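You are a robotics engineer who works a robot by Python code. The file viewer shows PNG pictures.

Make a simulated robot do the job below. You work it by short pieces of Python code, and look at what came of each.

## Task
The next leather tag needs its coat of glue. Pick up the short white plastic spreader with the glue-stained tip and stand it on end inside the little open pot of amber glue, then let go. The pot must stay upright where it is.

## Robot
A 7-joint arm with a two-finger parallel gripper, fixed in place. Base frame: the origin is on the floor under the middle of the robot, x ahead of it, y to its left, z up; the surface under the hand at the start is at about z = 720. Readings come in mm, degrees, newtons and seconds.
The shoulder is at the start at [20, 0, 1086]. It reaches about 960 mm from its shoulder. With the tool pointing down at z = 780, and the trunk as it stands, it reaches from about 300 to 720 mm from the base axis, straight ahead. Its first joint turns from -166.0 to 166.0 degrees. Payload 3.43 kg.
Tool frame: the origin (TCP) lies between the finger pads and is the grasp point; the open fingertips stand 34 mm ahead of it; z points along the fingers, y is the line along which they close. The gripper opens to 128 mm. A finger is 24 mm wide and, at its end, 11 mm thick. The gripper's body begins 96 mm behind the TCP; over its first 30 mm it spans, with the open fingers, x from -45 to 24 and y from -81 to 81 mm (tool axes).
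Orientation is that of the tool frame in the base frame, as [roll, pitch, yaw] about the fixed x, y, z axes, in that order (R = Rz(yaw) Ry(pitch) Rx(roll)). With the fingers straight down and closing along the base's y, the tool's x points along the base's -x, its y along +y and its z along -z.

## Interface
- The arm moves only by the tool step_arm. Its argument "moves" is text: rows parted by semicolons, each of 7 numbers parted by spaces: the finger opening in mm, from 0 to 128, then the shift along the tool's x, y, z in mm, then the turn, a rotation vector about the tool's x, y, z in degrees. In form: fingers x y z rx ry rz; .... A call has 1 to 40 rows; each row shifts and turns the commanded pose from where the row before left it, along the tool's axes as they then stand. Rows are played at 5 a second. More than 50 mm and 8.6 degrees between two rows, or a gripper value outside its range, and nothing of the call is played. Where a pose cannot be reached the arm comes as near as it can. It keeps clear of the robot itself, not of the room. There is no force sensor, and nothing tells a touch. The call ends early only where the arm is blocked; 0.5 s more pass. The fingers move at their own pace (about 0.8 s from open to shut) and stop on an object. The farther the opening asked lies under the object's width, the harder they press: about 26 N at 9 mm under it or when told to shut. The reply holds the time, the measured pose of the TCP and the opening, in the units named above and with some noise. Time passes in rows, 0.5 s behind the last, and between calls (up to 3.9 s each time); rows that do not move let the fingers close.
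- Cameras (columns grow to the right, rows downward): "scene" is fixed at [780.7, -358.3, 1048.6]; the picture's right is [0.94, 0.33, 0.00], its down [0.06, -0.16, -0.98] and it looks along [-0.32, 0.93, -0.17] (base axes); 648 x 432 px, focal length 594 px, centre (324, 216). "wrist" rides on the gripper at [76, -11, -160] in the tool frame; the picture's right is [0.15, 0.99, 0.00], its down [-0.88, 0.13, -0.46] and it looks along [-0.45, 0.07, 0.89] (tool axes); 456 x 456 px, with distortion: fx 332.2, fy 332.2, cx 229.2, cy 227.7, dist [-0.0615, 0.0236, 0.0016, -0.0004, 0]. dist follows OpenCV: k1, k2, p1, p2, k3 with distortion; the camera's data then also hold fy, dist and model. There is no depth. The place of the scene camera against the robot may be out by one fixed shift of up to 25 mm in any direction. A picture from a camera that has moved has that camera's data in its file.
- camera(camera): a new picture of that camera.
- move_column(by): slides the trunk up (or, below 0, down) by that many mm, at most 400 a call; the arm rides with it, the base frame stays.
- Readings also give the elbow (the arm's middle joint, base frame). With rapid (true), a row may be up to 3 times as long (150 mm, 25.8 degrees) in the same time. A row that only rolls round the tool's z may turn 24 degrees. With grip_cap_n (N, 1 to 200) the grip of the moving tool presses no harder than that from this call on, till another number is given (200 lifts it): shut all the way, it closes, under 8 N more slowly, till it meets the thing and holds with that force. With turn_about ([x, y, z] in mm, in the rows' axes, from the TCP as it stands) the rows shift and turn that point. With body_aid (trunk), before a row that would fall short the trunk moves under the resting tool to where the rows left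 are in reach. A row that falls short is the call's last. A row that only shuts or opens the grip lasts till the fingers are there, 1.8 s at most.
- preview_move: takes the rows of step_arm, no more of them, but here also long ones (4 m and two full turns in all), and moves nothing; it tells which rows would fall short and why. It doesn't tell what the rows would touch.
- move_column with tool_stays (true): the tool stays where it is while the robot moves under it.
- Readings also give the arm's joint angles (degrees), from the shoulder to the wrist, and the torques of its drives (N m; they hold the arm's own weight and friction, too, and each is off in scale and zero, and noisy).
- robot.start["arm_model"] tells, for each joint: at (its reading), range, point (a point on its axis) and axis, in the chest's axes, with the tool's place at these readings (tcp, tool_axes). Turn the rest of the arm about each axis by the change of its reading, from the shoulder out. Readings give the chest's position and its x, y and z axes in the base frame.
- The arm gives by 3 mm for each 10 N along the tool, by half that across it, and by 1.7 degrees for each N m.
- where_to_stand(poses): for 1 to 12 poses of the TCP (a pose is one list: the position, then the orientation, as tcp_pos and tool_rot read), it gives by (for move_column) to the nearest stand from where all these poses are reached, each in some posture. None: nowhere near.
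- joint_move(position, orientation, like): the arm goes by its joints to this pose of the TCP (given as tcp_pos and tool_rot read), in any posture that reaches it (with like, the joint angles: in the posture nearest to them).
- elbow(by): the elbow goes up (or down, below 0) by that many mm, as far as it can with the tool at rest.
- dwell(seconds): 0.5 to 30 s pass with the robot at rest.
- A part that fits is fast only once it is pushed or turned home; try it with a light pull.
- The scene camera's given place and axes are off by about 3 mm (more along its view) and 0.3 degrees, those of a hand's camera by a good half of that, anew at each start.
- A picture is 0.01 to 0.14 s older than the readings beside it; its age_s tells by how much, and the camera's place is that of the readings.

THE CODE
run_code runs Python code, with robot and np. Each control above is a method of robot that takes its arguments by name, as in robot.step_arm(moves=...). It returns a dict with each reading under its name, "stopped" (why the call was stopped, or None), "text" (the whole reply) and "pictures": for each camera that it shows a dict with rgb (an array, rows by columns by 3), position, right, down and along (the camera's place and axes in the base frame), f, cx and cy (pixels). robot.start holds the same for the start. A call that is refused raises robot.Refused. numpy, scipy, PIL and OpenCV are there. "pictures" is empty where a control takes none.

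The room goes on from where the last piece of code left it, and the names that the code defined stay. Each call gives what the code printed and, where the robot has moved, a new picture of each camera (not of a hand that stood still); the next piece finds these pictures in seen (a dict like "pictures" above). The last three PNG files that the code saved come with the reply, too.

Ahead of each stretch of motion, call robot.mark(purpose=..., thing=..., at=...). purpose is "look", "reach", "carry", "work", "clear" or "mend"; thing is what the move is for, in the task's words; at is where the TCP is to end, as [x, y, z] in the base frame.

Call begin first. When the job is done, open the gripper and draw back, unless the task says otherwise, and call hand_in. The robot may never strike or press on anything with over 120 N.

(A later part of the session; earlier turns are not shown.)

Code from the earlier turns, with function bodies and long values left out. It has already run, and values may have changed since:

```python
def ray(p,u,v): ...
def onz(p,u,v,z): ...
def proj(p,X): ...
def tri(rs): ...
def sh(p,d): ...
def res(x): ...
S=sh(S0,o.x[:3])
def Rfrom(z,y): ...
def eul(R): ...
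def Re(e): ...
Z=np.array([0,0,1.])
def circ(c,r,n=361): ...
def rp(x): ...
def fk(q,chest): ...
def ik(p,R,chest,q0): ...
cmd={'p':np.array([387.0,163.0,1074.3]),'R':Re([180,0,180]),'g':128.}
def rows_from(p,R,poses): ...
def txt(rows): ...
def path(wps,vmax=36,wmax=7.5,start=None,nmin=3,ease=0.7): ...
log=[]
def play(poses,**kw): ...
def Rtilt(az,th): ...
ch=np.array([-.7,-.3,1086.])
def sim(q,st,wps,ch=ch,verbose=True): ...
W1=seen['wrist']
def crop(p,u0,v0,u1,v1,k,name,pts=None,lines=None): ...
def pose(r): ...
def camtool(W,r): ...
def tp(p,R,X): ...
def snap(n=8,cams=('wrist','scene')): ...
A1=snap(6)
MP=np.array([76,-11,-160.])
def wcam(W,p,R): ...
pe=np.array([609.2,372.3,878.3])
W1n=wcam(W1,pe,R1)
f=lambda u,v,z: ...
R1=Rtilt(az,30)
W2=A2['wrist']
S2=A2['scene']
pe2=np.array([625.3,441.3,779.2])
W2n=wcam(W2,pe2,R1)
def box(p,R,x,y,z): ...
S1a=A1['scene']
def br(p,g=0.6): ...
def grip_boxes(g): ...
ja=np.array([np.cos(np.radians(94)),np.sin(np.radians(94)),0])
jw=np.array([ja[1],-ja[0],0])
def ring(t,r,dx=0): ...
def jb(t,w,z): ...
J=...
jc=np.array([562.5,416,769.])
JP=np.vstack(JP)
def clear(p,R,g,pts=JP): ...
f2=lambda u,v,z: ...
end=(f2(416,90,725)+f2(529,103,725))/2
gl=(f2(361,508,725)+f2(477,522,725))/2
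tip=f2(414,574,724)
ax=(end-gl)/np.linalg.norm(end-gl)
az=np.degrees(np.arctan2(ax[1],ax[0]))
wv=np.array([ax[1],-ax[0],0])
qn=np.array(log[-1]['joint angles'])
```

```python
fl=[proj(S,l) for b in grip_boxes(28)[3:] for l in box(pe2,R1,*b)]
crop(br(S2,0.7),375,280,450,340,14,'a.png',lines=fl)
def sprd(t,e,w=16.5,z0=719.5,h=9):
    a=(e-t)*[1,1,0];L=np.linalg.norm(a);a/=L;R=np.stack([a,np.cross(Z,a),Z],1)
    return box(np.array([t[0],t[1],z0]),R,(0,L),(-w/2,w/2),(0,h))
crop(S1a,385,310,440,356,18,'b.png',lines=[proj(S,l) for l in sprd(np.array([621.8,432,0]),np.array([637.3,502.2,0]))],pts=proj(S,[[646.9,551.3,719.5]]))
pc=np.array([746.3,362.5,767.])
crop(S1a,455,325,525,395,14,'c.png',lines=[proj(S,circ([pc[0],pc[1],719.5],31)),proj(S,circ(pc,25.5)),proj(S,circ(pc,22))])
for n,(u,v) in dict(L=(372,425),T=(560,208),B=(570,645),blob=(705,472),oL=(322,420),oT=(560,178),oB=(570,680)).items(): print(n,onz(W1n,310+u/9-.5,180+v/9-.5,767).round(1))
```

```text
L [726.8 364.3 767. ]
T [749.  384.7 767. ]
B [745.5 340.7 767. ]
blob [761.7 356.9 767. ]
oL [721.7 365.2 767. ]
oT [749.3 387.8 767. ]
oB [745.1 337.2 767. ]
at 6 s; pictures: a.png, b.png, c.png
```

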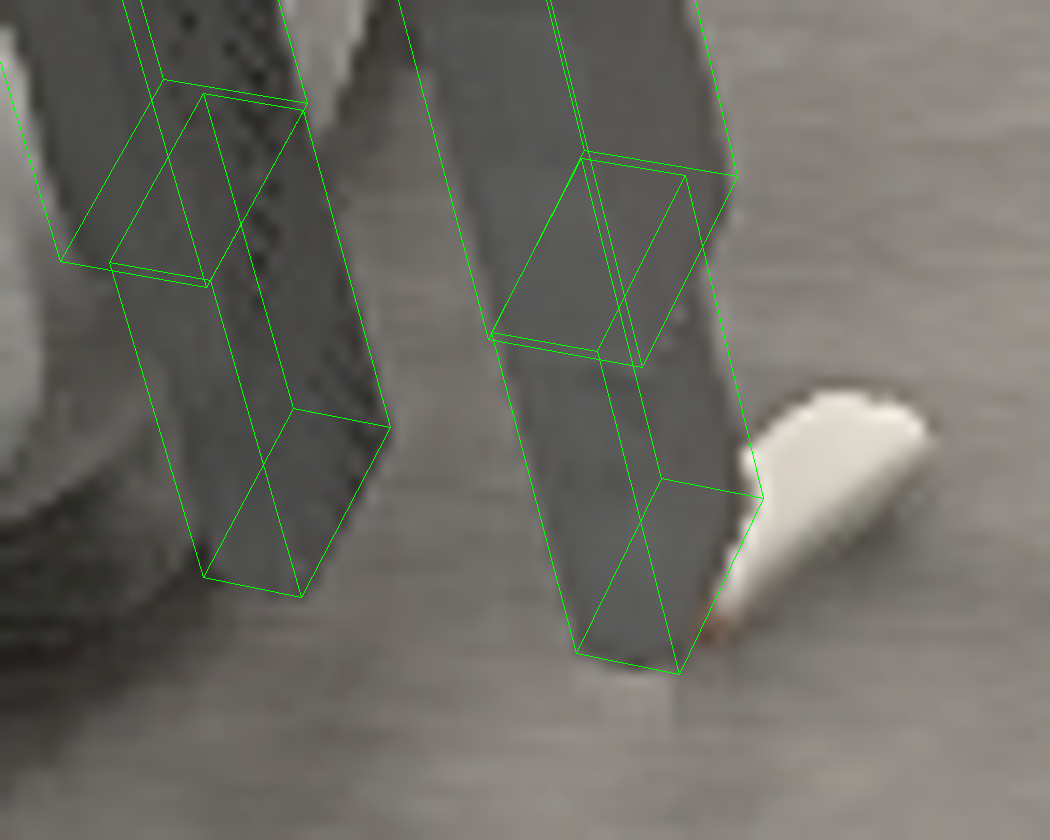

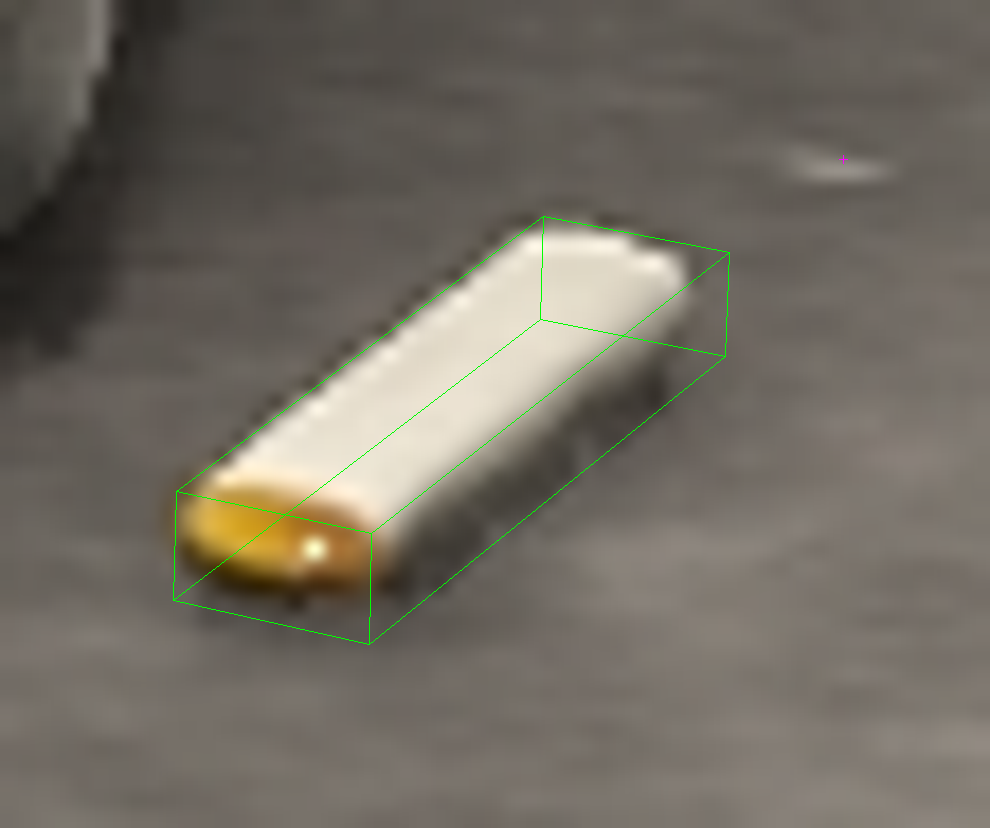

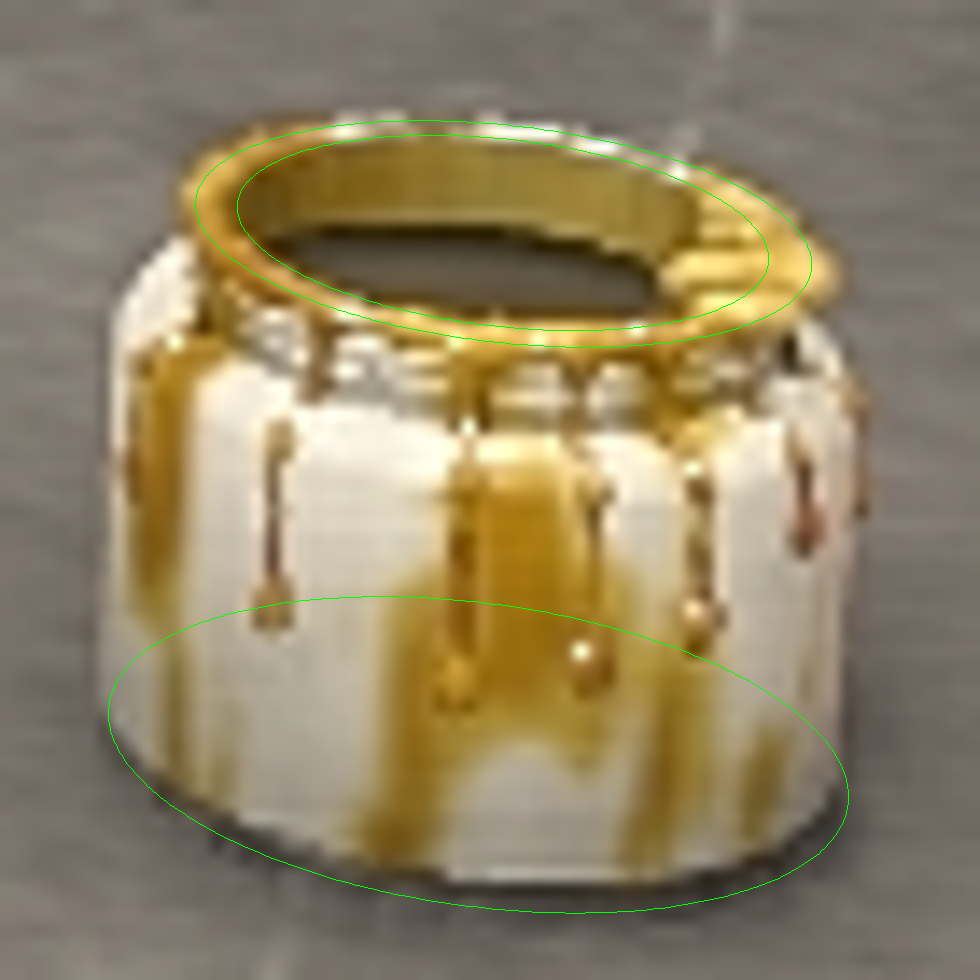

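```python
R1b=Rtilt(az,38);C=tip+ax*21+wv*1.5;C[2]=720.6
G1=C-34*R1b[:,2]+12*R1b[:,0]
ps=path([(G1-R1b[:,2]*22+Z*2,R1b,28),(G1,R1b,28)],vmax=14)
for p,R,g in ps: print(p.round(1),clear(p,R,28).round()[[0,1,3,4]],round(tp(p,R,[-12,0,34])[0,2],1))
pv=robot.preview_move(moves=txt(rows_from(cmd['p'],cmd['R'],ps)))['text'];print(pv)
if pv.startswith('every') and min(clear(p,R,28).min() for p,R,g in ps)>5:
    robot.mark(purpose="reach",thing="white plastic spreader",at=[float(v) for v in G1.round()])
    r=play(ps)
```

```text
[627.6 451.5 779.6] [62. 70. 10.  7.] 744.4
[630.2 464.6 779.2] [56. 62. 10.  7.] 744.3
[633.5 480.6 778.1] [48. 53. 11.  6.] 743.5
[636.7 495.9 776. ] [40. 46. 12.  7.] 741.7
[639.1 507.2 772.6] [34. 43. 14.  7.] 738.4
[640.6 513.7 763.1] [23. 35. 17.  7.] 729.0
[641.4 517.6 754.8] [13. 29. 18.  7.] 720.6
every row is in reach
time: 8.0
tcp_pos: [641.0, 519.2, 755.4]
tool_rot: [-179.9, -37.8, 77.4]
grip_width: 27.8
joint angles: [-32.4, 87.3, -1.5, 27.2, 40.7, 44.3, 110.7]
joint torques: [-0.83, -23.02, 0.14, -7.26, 0.75, -0.41, -0.11]
elbow: [323.9, 193.3, 1066.5]
joints allow a turn about the tool's z of: [60.0, -300.0]
trunk travel left (down, up): [-150.0, 174.0]
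chest position: [-0.7, -0.3, 1086.1]
chest axes: [[1.0, 0.0, 0.0], [0.0, 1.0, 0.0], [0.0, 0.0, 1.0]]
cmd [641.4 517.6 754.8] [180.  -38.   77.5] err [-0.4  1.6  0.6] [-0.18  0.12  0.01]
at 8 s; pictures: scene, wrist
```

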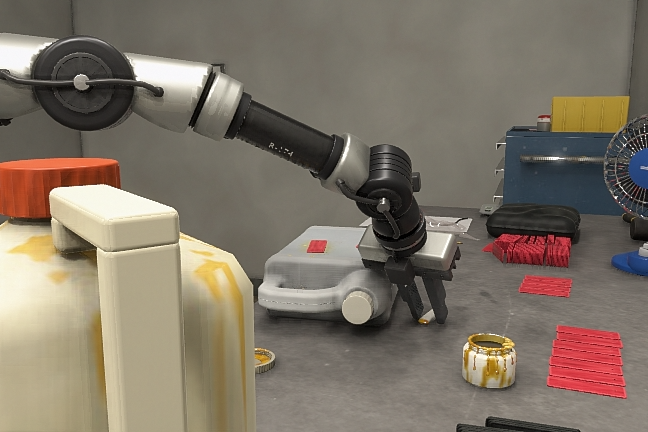

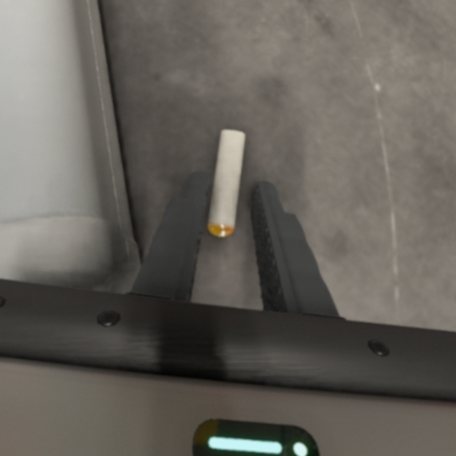

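```python
A3=snap(4);W3=A3['wrist'];S3=A3['scene']
print(W3['position'],fk(np.array(log[-1]['joint angles']),ch)[0].round(1))
pe3=np.array([641.2,518.2,755.0]);W3n=wcam(W3,pe3,R1b);print(W3n['position'])
fl=[proj(S,l) for b in grip_boxes(28)[3::2] for l in box(pe3,R1b,*b)]
crop(br(S3,0.7),395,285,465,340,14,'a.png',lines=fl+[proj(S,l) for l in sprd(tip,end)])
crop(br(S3,0.7),395,285,465,340,14,'b.png')
crop(br(W3,0.7),160,110,310,260,7,'c.png',lines=[proj(W3n,l) for l in sprd(tip,end)]+[proj(W3n,l) for b in grip_boxes(28)[3::2] for l in box(pe3,R1b,*b)])
```

```text
[621.2 484.4 929.4] [641.3 518.5 756.3]
[622.07561052 482.89374182 927.8719927 ]
at 8 s; pictures: a.png, b.png, c.png
```

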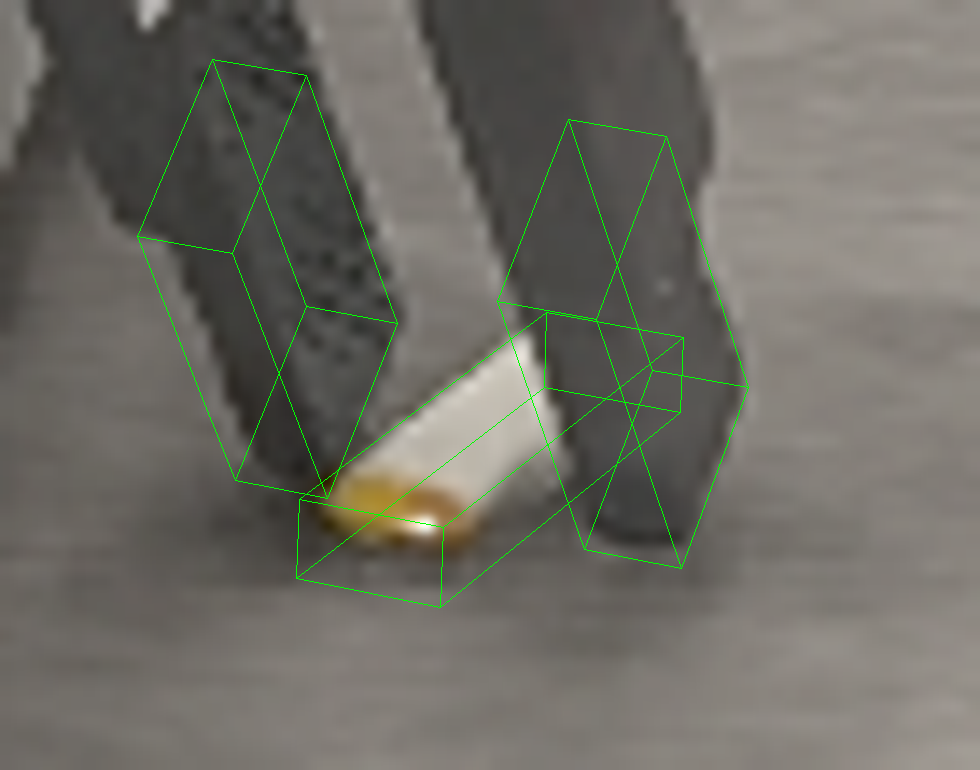

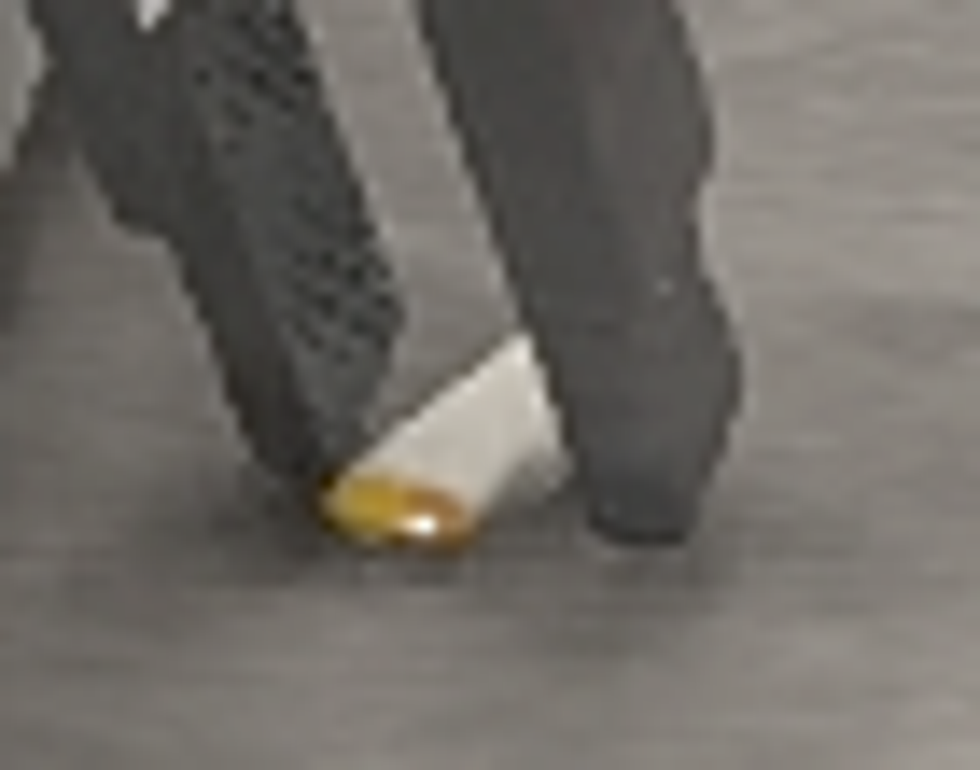

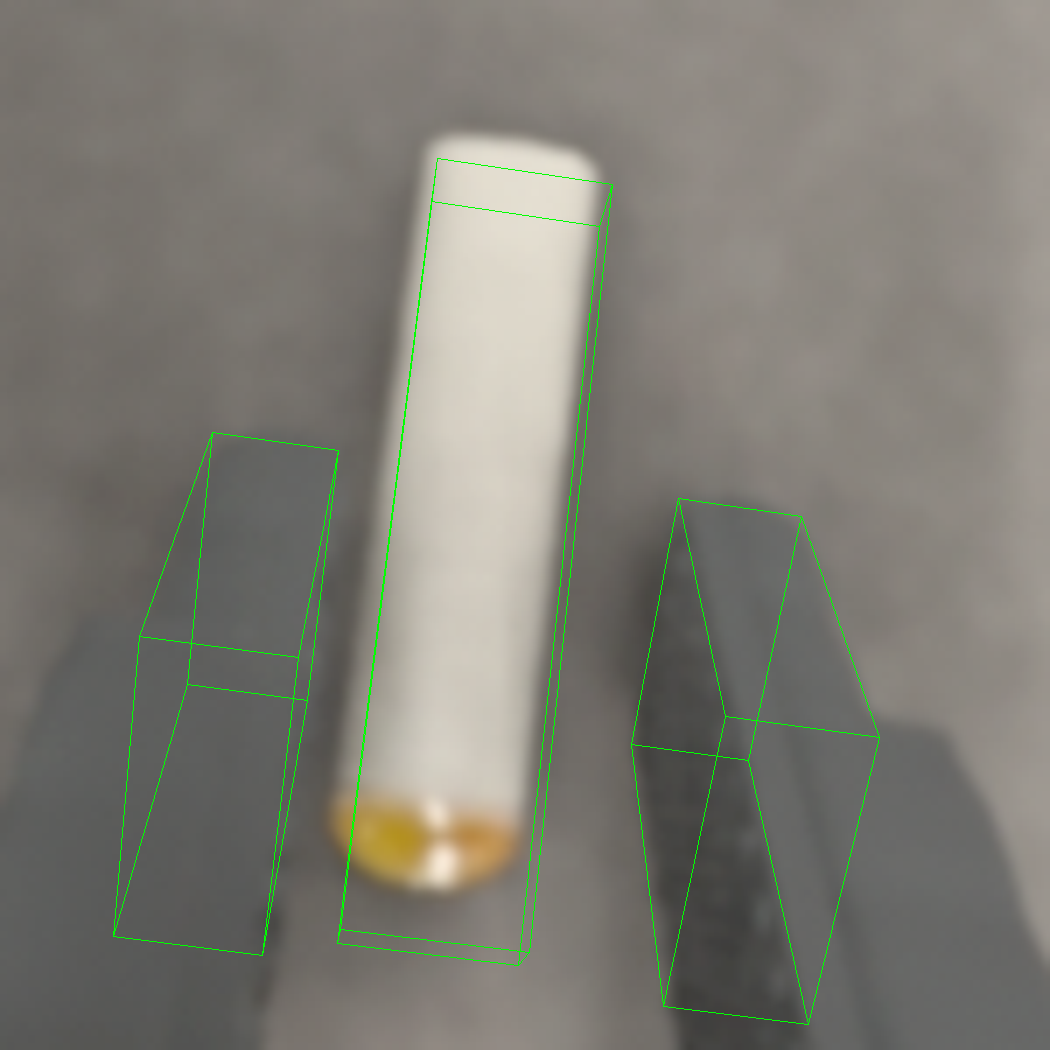

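```python
Gc=G1+ax*1.0-Z*1.6-wv*0.7
robot.mark(purpose="reach",thing="white plastic spreader",at=[float(v) for v in Gc.round()])
r=play([(Gc,R1b,28),(Gc,R1b,6),(Gc,R1b,6),(Gc,R1b,6)],grip_cap_n=18)
print(r['grip_width'])
if 12<r['grip_width']<19:
    Cset=np.array([536,226,0.]);C[2]=0
    G2=Gc+(Cset-C)
    robot.mark(purpose="carry",thing="white plastic spreader",at=[float(v) for v in G2.round()])
    ps=path([(Gc+Z*16-ax*10,R1b,6),(Gc+Z*26-ax*70+wv*3,R1b,6)],vmax=16)
    print([round(clear(p,R,17).min()) for p,R,g in ps])
    ps=path([(Gc+Z*16-ax*10,R1b,6),(Gc+Z*28-ax*130+wv*3,R1b,6),(G2+Z*24+ax*25,R1b,6),(G2+Z*12,R1b,6)],vmax=26,ease=1.2)
    print([round(clear(p,R,17).min()) for p,R,g in ps],[round(p[2]-Gc[2]) for p,R,g in ps])
    pv=robot.preview_move(moves=txt(rows_from(cmd['p'],cmd['R'],ps)))['text'];print(pv)
    if pv.startswith('every') and min(clear(p,R,17).min() for p,R,g in ps)>6: r=play(ps)
```

```text
time: 9.3
tcp_pos: [640.3, 519.4, 755.0]
tool_rot: [-179.9, -37.8, 77.4]
grip_width: 15.1
joint angles: [-32.5, 87.7, -1.5, 26.8, 40.7, 44.3, 110.9]
joint torques: [-0.59, -23.35, -0.16, -7.8, 0.66, -0.29, -0.05]
elbow: [320.8, 191.8, 1062.6]
joints allow a turn about the tool's z of: [60.0, -300.0]
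trunk travel left (down, up): [-150.0, 174.0]
chest position: [-0.7, -0.3, 1086.1]
chest axes: [[1.0, 0.0, 0.0], [0.0, 1.0, 0.0], [0.0, 0.0, 1.0]]
cmd [641.  518.7 753.2] [180.  -38.   77.5] err [-0.7  0.7  1.8] [-0.18  0.12  0.01]
15.1
[12, 12, 12, 12, 13]
[12, 12, 12, 12, 12, 13, 16, 15, 34, 64, 88, 110, 129, 144, 154, 161, 167] [6, 13, 17, 20, 23, 26, 28, 28, 28, 27, 27, 26, 25, 24, 19, 15, 12]
every row is in reach
time: 13.2
tcp_pos: [531.8, 216.9, 764.9]
tool_rot: [-179.9, -37.9, 77.4]
grip_width: 15.1
joint angles: [11.2, 57.2, 24.3, 102.8, 52.7, 20.9, 53.9]
joint torques: [-0.27, -16.9, 3.69, -3.52, 0.29, 0.38, -0.11]
elbow: [337.1, -46.8, 1251.2]
joints allow a turn about the tool's z of: [130.0, -320.0]
trunk travel left (down, up): [-150.0, 174.0]
chest position: [-0.7, -0.3, 1086.1]
chest axes: [[1.0, 0.0, 0.0], [0.0, 1.0, 0.0], [0.0, 0.0, 1.0]]
cmd [533.  215.9 765.2] [180.  -38.   77.5] err [-1.2  1.  -0.3] [-0.08  0.1   0.01]
at 13 s; pictures: scene, wrist
```

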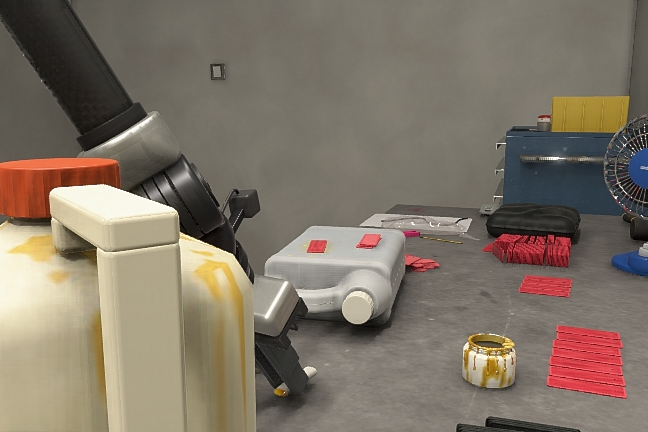

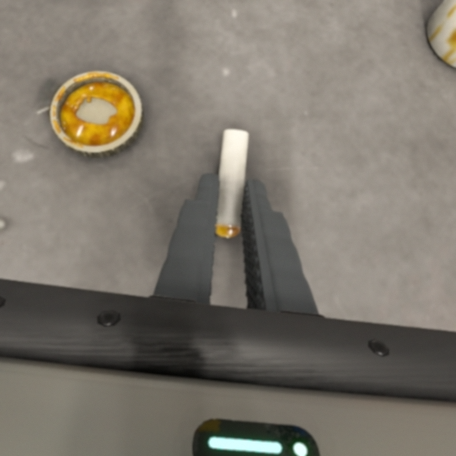

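```python
W4=seen['wrist'];pe4=np.array([532.4,216.4,765.0]);W4n=wcam(W4,pe4,R1b)
e4=onz(W4n,235.8,128.8,727.5+10.3);t4=onz(W4n,227,238.3,724+10.3);print(e4,t4,np.linalg.norm(e4-t4))
a4=(e4-t4)*[1,1,0];a4/=np.linalg.norm(a4);az4=np.degrees(np.arctan2(a4[1],a4[0]));print(az4)
Gs=cmd['p']-Z*10.5
E=e4+np.array([.6,-.5,0])   # in commanded coordinates
def grasp2(E,a,th,s0,h):
    R=Rtilt(np.degrees(np.arctan2(a[1],a[0])),th);C=E-a*s0;C[2]=h
    return C-34*R[:,2]-12*R[:,0],R
G3,R3=grasp2(E,ax,-18,2,720.5);print(G3)
down=[(cmd['p']-Z*6,R1b,6),(Gs+Z*1,R1b,6),(Gs,R1b,6),(Gs,R1b,6),(Gs,R1b,30),(Gs,R1b,36)]
st={'p':Gs,'R':R1b,'g':36}
# fingertip centre glides along the spreader while the hand swings over
f0=Gs+34*R1b[:,2];f1=G3+34*R3[:,2]+Z*5
sw=[];n=10
for i in range(1,n+1):
    u=i/n;u=u-0.4*np.sin(2*np.pi*u)/(2*np.pi)
    th=38+(-18-38)*u;R=Rtilt(az,th);f=f0+(f1-f0)*u
    f[2]=720.5+12*abs(np.sin(np.radians(th)))+min(5+3*np.sin(np.pi*u),2.5+60*u)
    sw.append((f-34*R[:,2],R,36))
for p,R,g in sw: print(p.round(1),tp(p,R,[[-12,0,34],[12,0,34]])[:,2].round(1),round(clear(p,R,36).min()),(p+R@MP).round())
pv=robot.preview_move(moves=txt(rows_from(cmd['p'],cmd['R'],down+sw+[(G3,R3,36)])))['text'];print(pv)
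if pv.startswith('every'):
    robot.mark(purpose="carry",thing="white plastic spreader",at=[float(v) for v in Gs.round()])
    r=play(down)
    robot.mark(purpose="reach",thing="white plastic spreader",at=[float(v) for v in G3.round()])
    r=play(sw)
```

```text
[545.89908328 281.83571645 737.8       ] [533.16370146 210.51681641 734.3       ] 72.53154798556008
79.87543425961613
[545.86792853 278.49898186 756.54412549]
[533.8 219.6 760.9] [726.1 739.7] 164 [517. 195. 936.]
[534.7 224.1 762.2] [726.8 738.8] 162 [521. 212. 939.]
[536.  230.2 763.5] [727.5 737.5] 158 [526. 235. 941.]
[537.5 237.8 764.3] [728.2 735.5] 154 [532. 263. 940.]
[539.3 246.5 764.1] [728.5 732.7] 149 [539. 295. 935.]
[541.1 255.3 762.7] [728.2 729.2] 143 [545. 326. 926.]
[542.7 263.3 762.4] [729.5 727.5] 132 [551. 352. 916.]
[544.1 269.7 762.4] [731.  726.8] 118 [556. 373. 906.]
[545.1 274.6 762. ] [732.1 726.1] 107 [559. 388. 898.]
[545.9 278.5 761.5] [732.9 725.5] 97 [562. 400. 890.]
every row is in reach
time: 14.6
tcp_pos: [531.8, 217.2, 753.6]
tool_rot: [-179.9, -37.9, 77.4]
grip_width: 36.1
joint angles: [11.5, 58.8, 24.6, 102.2, 52.9, 20.1, 52.9]
joint torques: [-0.78, -17.41, 3.86, -3.24, 0.37, 0.39, -0.05]
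elbow: [343.3, -52.1, 1244.5]
joints allow a turn about the tool's z of: [130.0, -320.0]
trunk travel left (down, up): [-150.0, 174.0]
chest position: [-0.7, -0.3, 1086.1]
chest axes: [[1.0, 0.0, 0.0], [0.0, 1.0, 0.0], [0.0, 0.0, 1.0]]
cmd [533.  215.9 754.7] [180.  -38.   77.5] err [-1.2  1.3 -1.1] [-0.08  0.1   0.01]
time: 17.2
tcp_pos: [546.3, 280.0, 761.5]
tool_rot: [179.9, 18.1, 77.5]
grip_width: 36.1
joint angles: [-47.6, 72.3, -30.5, 58.8, 17.9, 66.9, 127.1]
joint torques: [-1.46, -20.88, -4.97, -5.43, -0.3, 0.24, -0.01]
elbow: [270.9, 249.6, 1162.1]
joints allow a turn about the tool's z of: [50.0, -330.0]
trunk travel left (down, up): [-150.0, 174.0]
chest position: [-0.7, -0.2, 1086.1]
chest axes: [[1.0, 0.0, 0.0], [0.0, 1.0, -0.0001], [0.0, 0.0001, 1.0]]
cmd [545.9 278.5 761.5] [180.   18.   77.5] err [ 0.4  1.5 -0. ] [-0.12 -0.07  0.07]
at 17 s; pictures: scene, wrist
```

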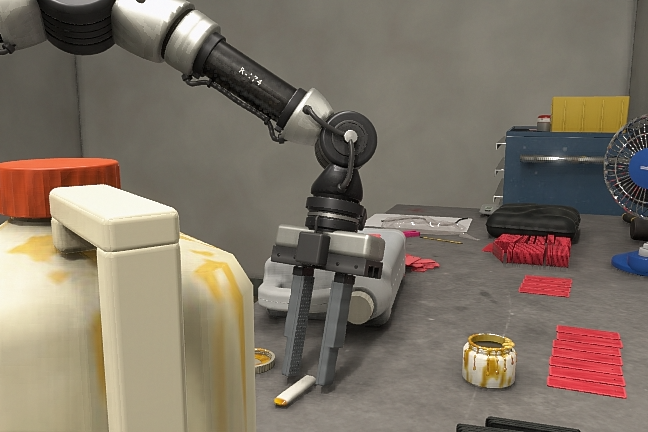

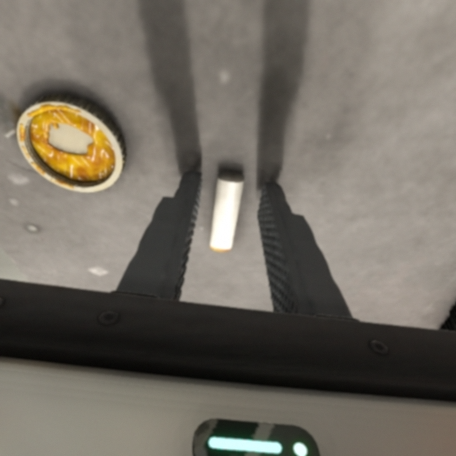

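```python
A5=snap(4);W5=A5['wrist'];S5=A5['scene']
print(W5['position'],fk(np.array(log[-1]['joint angles']),ch)[0].round(1))
pe5=np.array([546.0,279.3,761.4]);W5n=wcam(W5,pe5,R3);print(W5n['position'])
fb=[l for b in grip_boxes(36)[3::2] for l in box(pe5,R3,*b)]
sb=sprd(t4,e4)
crop(br(S5,0.8),265,345,345,415,12,'a.png',lines=[proj(S,l) for l in fb+sb])
crop(br(W5,0.8),170,145,300,265,8,'b.png',lines=[proj(W5n,l) for l in sb+fb])
crop(br(W5,0.8),170,145,300,265,8,'c.png')
```

```text
[559.7 400.3 891.5] [544.9 278.6 761.4]
[561.69869352 400.50661385 890.08375103]
at 17 s; pictures: a.png, b.png, c.png
```

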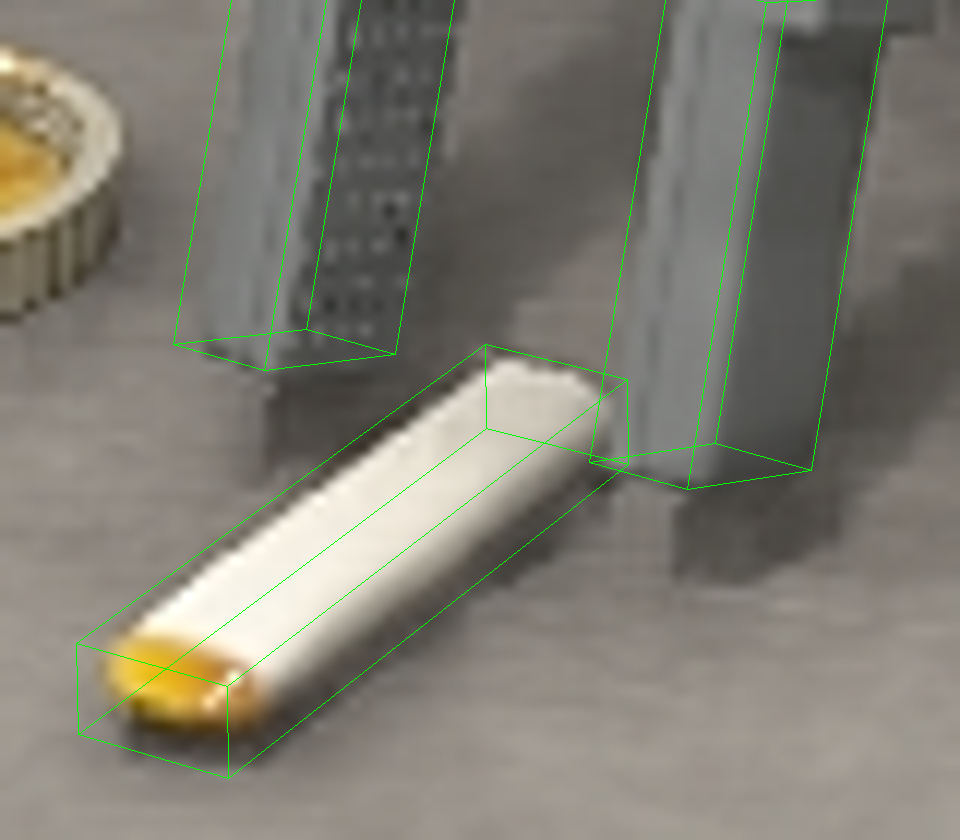

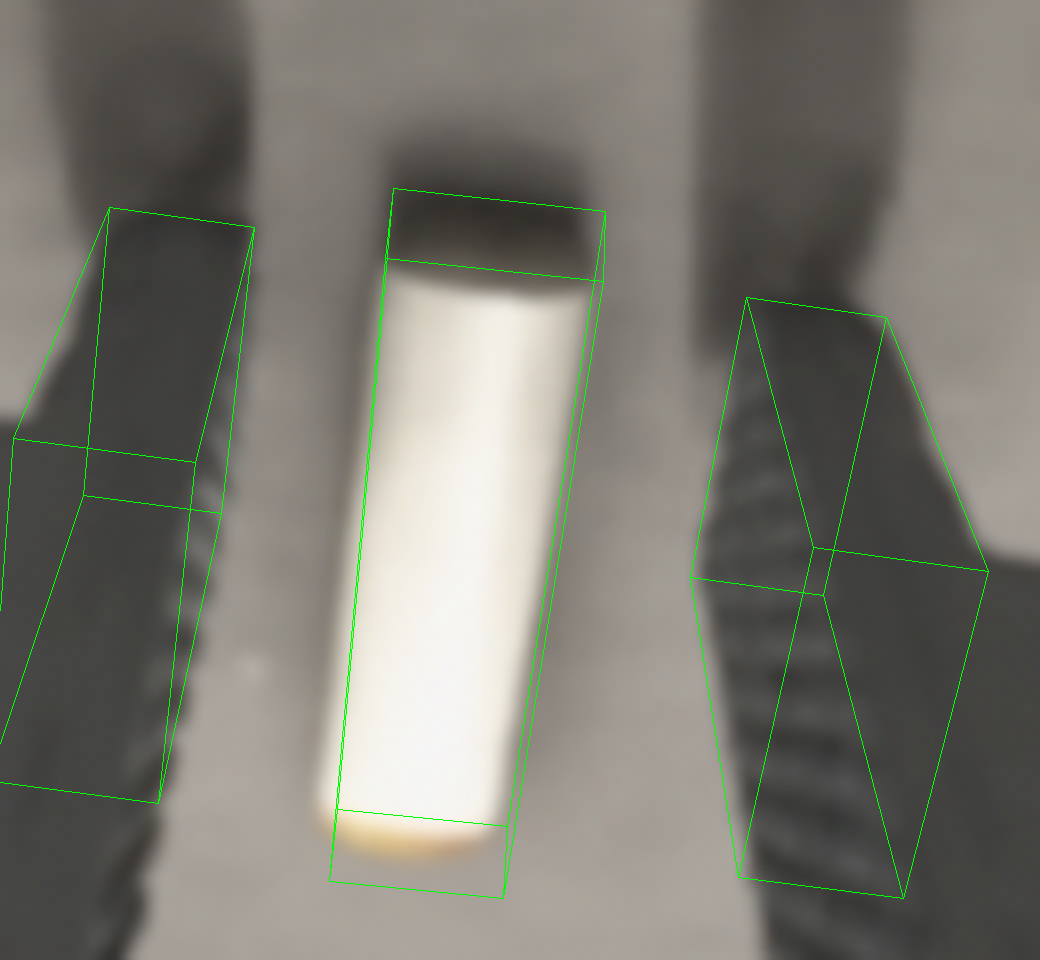

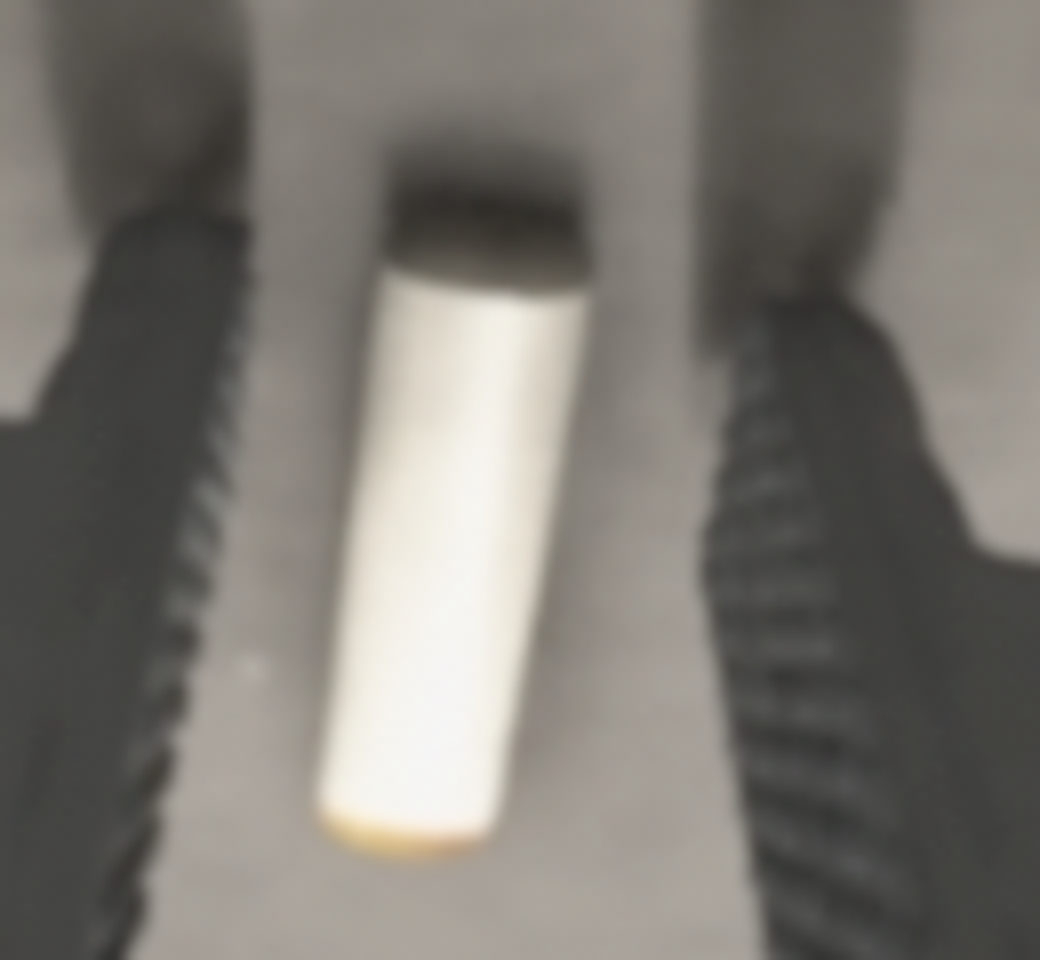

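```python
G3=cmd['p']-Z*5.3-ax*1.2
off=pe5-cmd['p']
tipw=np.array([531.8,210.8,724.]);tipT=R3.T@(tipw-(G3+off));tipT[1]=0
axT=R3.T@ax;print('tip in tool',tipT.round(1),axT.round(2))
pc=np.array([746.3,362.6,767.])
def place(azp,lean,offs,ztip):
    R=Rtilt(azp,72-lean);h=np.array([np.cos(np.radians(azp)),np.sin(np.radians(azp)),0])
    t=pc-h*offs;t[2]=ztip
    return t-R@tipT,R,t
def carry(azp,n=19):
    G4,R4,t4_=place(azp,10,6,726.5);up=R4@axT
    tH=t4_+Z*56+up*[1,1,0]*10;t0=G3+R3@tipT
    ps=[]
    for i in range(1,n+1):
        u=i/n;u=u-0.6*np.sin(2*np.pi*u)/(2*np.pi)
        P=np.array([t0,t0+Z*65,tH+Z*22-(tH-t0)*[1,1,0]*0.12,tH]);t=(1-u)**3*P[0]+3*u*(1-u)**2*P[1]+3*u*u*(1-u)*P[2]+u**3*P[3]
        R=Rtilt(az+(azp-az)*u,-18+80*u);ps.append((t-R@tipT,R,6))
    return ps,G4,R4
qn=np.array(log[-1]['joint angles'])
for azp in (50,55,60,65):
    ps,G4,R4=carry(azp);q=qn;Q=[]
    for p,R,g in ps+[(G4,R4,6)]: q,e=ik(p,R,ch,q);Q.append(q)
    rows=np.array(rows_from(G3,R3,ps))
    print(azp,q.round(),np.abs(np.diff(Q,axis=0)).max(0).round(),round(min(np.array(Q)[:,5])),np.linalg.norm(rows[:,1:4],axis=1).max().round(1),np.linalg.norm(rows[:,4:],axis=1).max().round(1),robot.preview_move(moves=txt(rows_from(cmd['p'],cmd['R'],[(G3,R3,6)]+ps+[(G4,R4,6)])))['text'][:200])
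ps,G4,R4=carry(58)
for p,R,g in ps: print(p.round(),(p+R@tipT).round(),round(clear(p,R,16).min()))
print(G4,tp(G4,R4,[[-12,0,34],[-45,0,-96],[-24,68,-96]]).round())
```

```text
tip in tool [-55.5   0.   51.8] [ 0.95  0.   -0.31]
50 [ -2.  74.  25.  72. 115.  22.  21.] [ 5.  6.  8.  4. 12.  5. 14.] 14 26.2 7.1 every row is in reach
55 [ 1. 77. 30. 68. 92. 20. 36.] [4. 7. 6. 4. 5. 4. 9.] 20 26.3 7.0 every row is in reach
60 [-1. 77. 25. 63. 80. 27. 49.] [4. 7. 5. 4. 5. 3. 7.] 27 26.4 6.9 every row is in reach
65 [-3. 79. 20. 56. 73. 35. 57.] [4. 7. 4. 4. 5. 2. 6.] 35 26.6 6.8 every row is in reach
[546. 276. 762.] [531. 210. 728.] 102
[547. 276. 769.] [532. 211. 733.] 110
[550. 275. 778.] [534. 212. 738.] 118
[554. 276. 788.] [538. 215. 745.] 120
[561. 277. 800.] [545. 220. 753.] 120
[572. 281. 813.] [556. 228. 761.] 117
[587. 286. 827.] [571. 239. 769.] 110
[606. 294. 839.] [592. 253. 777.] 103
[628. 303. 850.] [615. 269. 783.] 102
[651. 312. 859.] [640. 287. 788.] 109
[673. 322. 864.] [665. 304. 791.] 121
[692. 330. 867.] [687. 319. 792.] 131
[707. 336. 867.] [705. 332. 792.] 140
[718. 340. 866.] [719. 342. 790.] 148
[725. 342. 864.] [729. 348. 789.] 154
[729. 343. 862.] [735. 353. 787.] 158
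[732. 343. 860.] [739. 356. 785.] 160
[733. 343. 858.] [742. 358. 784.] 160
[734. 342. 856.] [744. 359. 782.] 159
[732.69474883 340.82704677 799.77862116] [[746. 362. 773.]
 [677. 251. 805.]
 [739. 223. 824.]]
at 17 s; pictures: scene, wrist
```

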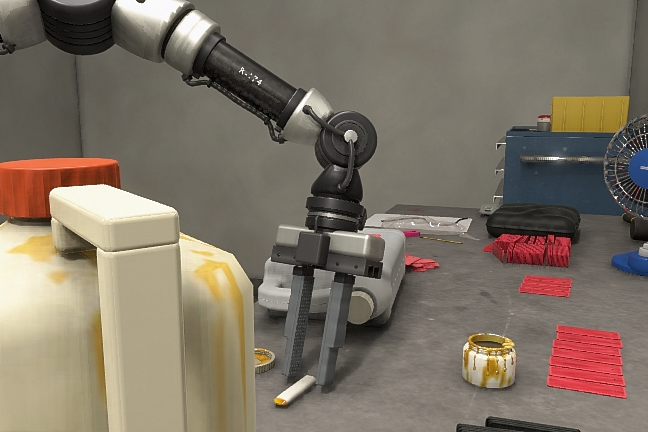

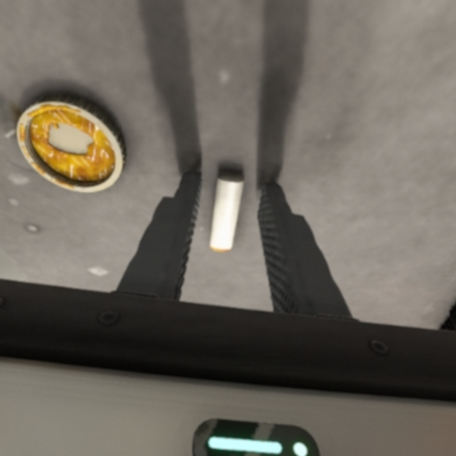

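```python
robot.mark(purpose="reach",thing="white plastic spreader",at=[float(v) for v in G3.round()])
mid=(cmd['p']*0.3+G3*0.7)
r=play([(mid,R3,32),(G3,R3,26),(G3,R3,5),(G3,R3,5),(G3,R3,5)],grip_cap_n=22)
A6=snap(4);W6=A6['wrist'];S6=A6['scene'];pe6=G3+off;W6n=wcam(W6,pe6,R3)
fb=[l for b in grip_boxes(14)[3::2] for l in box(pe6,R3,*b)]
crop(br(S6,0.8),265,345,345,415,12,'a.png',lines=[proj(S,l) for l in fb])
crop(br(W6,0.8),170,145,300,265,8,'b.png',pts=proj(W6n,tp(pe6,R3,tipT)))
```

```text
time: 18.8
tcp_pos: [545.1, 278.6, 756.4]
tool_rot: [179.9, 18.1, 77.5]
grip_width: 15.2
joint angles: [-47.5, 72.7, -30.4, 58.9, 18.0, 66.3, 127.1]
joint torques: [-0.87, -20.75, -4.7, -5.09, -0.24, 0.14, -0.03]
elbow: [273.9, 248.6, 1161.3]
joints allow a turn about the tool's z of: [50.0, -330.0]
trunk travel left (down, up): [-150.0, 174.0]
chest position: [-0.7, -0.3, 1086.1]
chest axes: [[1.0, 0.0, 0.0], [0.0, 1.0, 0.0], [0.0, 0.0, 1.0]]
cmd [545.6 277.3 756.2] [180.   18.   77.5] err [-0.5  1.3  0.2] [-0.12 -0.07  0.07]
at 19 s; pictures: scene, wrist, a.png, b.png
```

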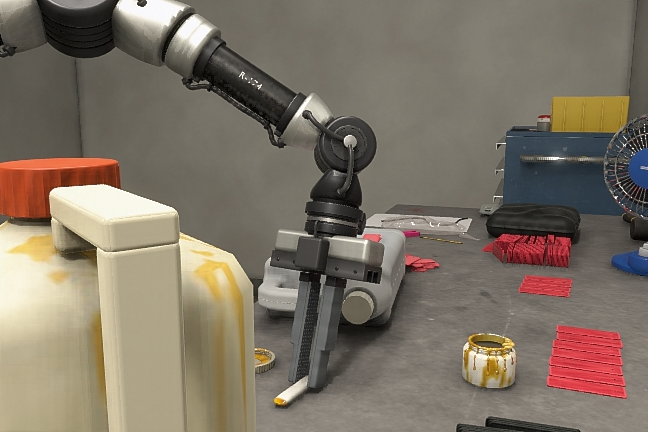

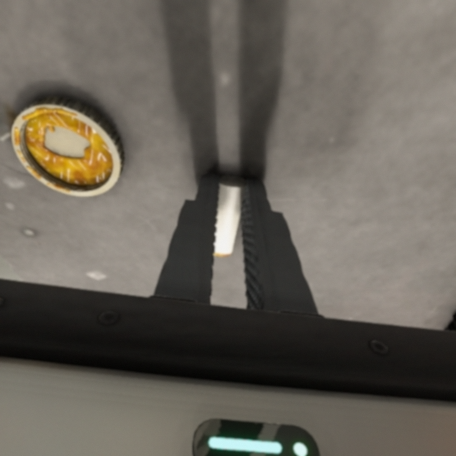

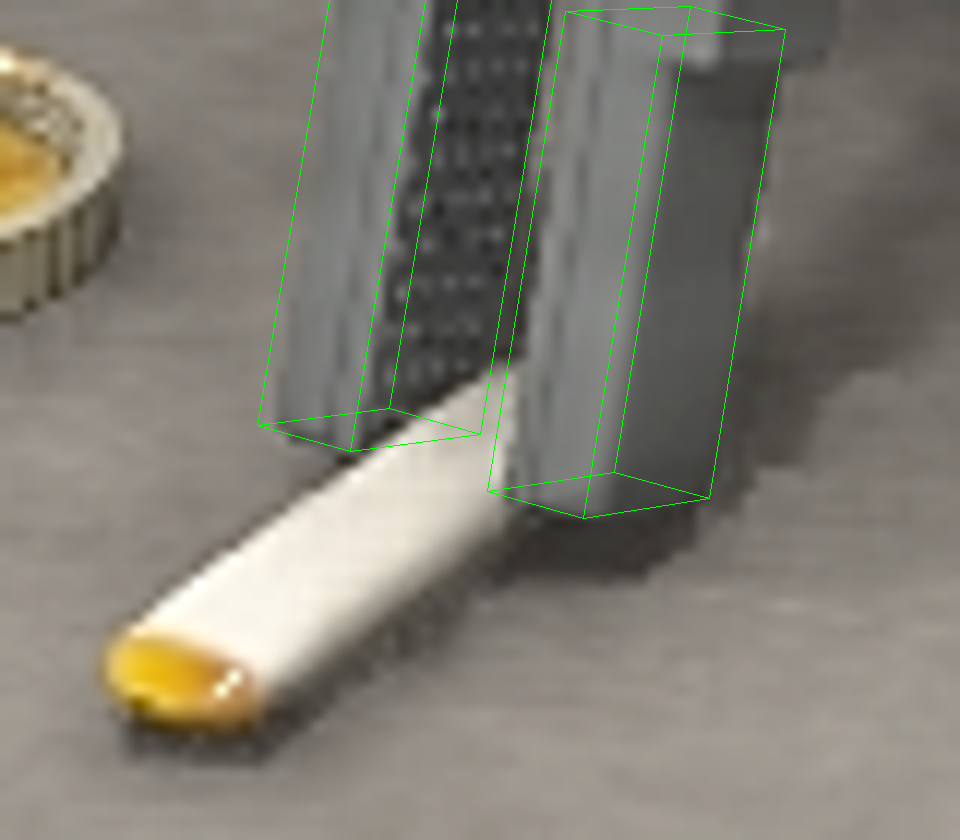

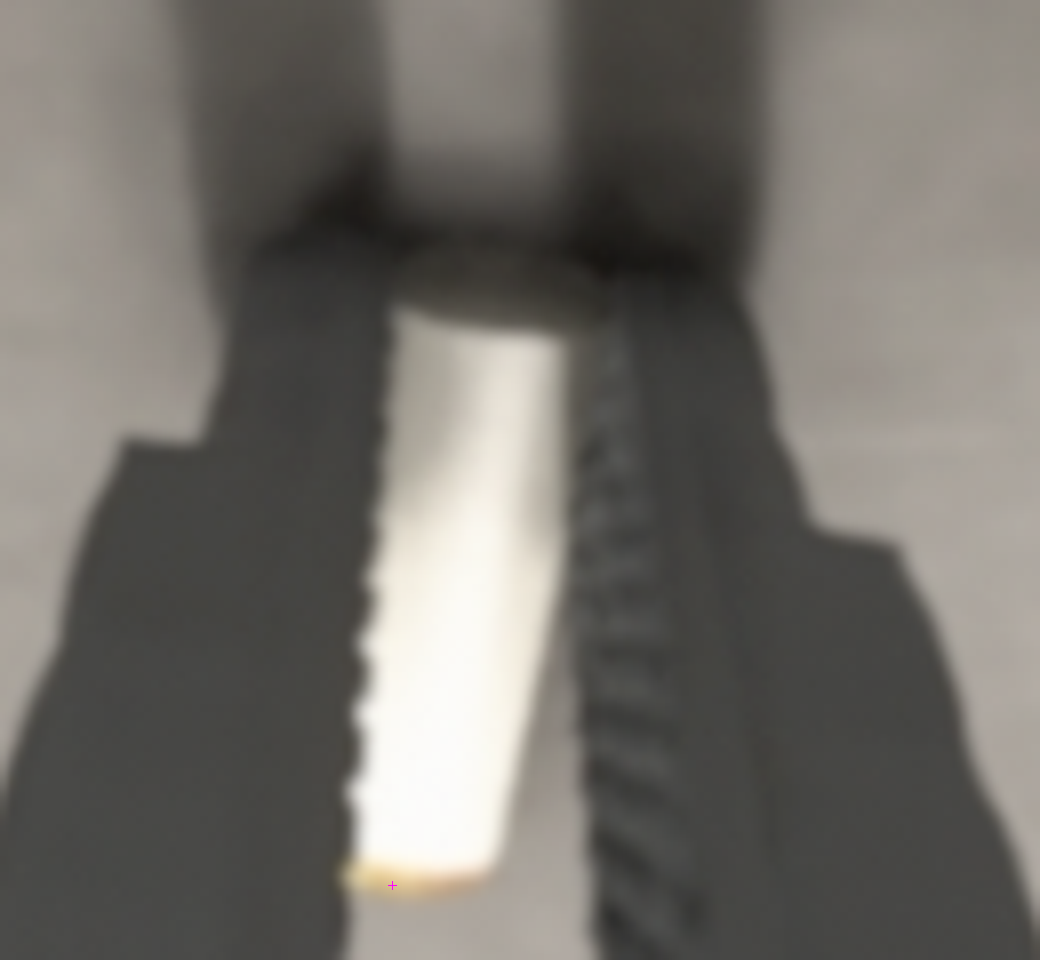

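```python
ps,G4,R4=carry(56,n=18)
ps=[(p,R,5) for p,R,g in ps]
robot.mark(purpose="carry",thing="white plastic spreader",at=[float(v) for v in G4.round()])
r=play(ps)
A7=snap(4);W7=A7['wrist'];S7=A7['scene']
pf=fk(np.array(r['joint angles']),ch)[0];pe7=(cmd['p']+np.array(r['tcp_pos'])+pf)/3;print(pf.round(1),pe7.round(1));W7n=wcam(W7,pe7,R4)
t7=pe7+R4@tipT;print('tip',t7.round(1))
rim=[circ(pc,25.5),circ(pc,22)]
axl=np.array([t7,t7+R4@axT*72.5])
crop(br(S7,0.8),440,260,540,395,8,'a.png',lines=[proj(S,l) for l in rim+[axl]])
crop(br(W7,0.8),150,150,300,310,7,'b.png',lines=[proj(W7n,l) for l in rim+[axl]])
```

```text
time: 22.9
tcp_pos: [732.4, 343.6, 855.9]
tool_rot: [-179.8, -62.1, 55.6]
grip_width: 15.2
joint angles: [2.1, 69.9, 30.7, 71.0, 85.3, 19.8, 45.1]
joint torques: [-0.18, -20.91, 5.17, -5.14, 0.47, 0.87, -0.04]
elbow: [365.7, 6.4, 1181.0]
joints allow a turn about the tool's z of: [120.0, -330.0]
trunk travel left (down, up): [-150.0, 174.0]
chest position: [-0.5, 0.8, 1085.9]
chest axes: [[1.0, 0.0, 0.0], [0.0, 1.0, 0.0], [0.0, 0.0, 1.0]]
cmd [732.9 342.8 855.8] [180. -62.  56.] err [-0.5  0.8  0.1] [ 0.14  0.02 -0.22]
[732.2 343.2 856.4] [732.5 343.2 856. ]
tip [743.5 359.5 782.7]
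at 23 s; pictures: scene, wrist, a.png, b.png
```

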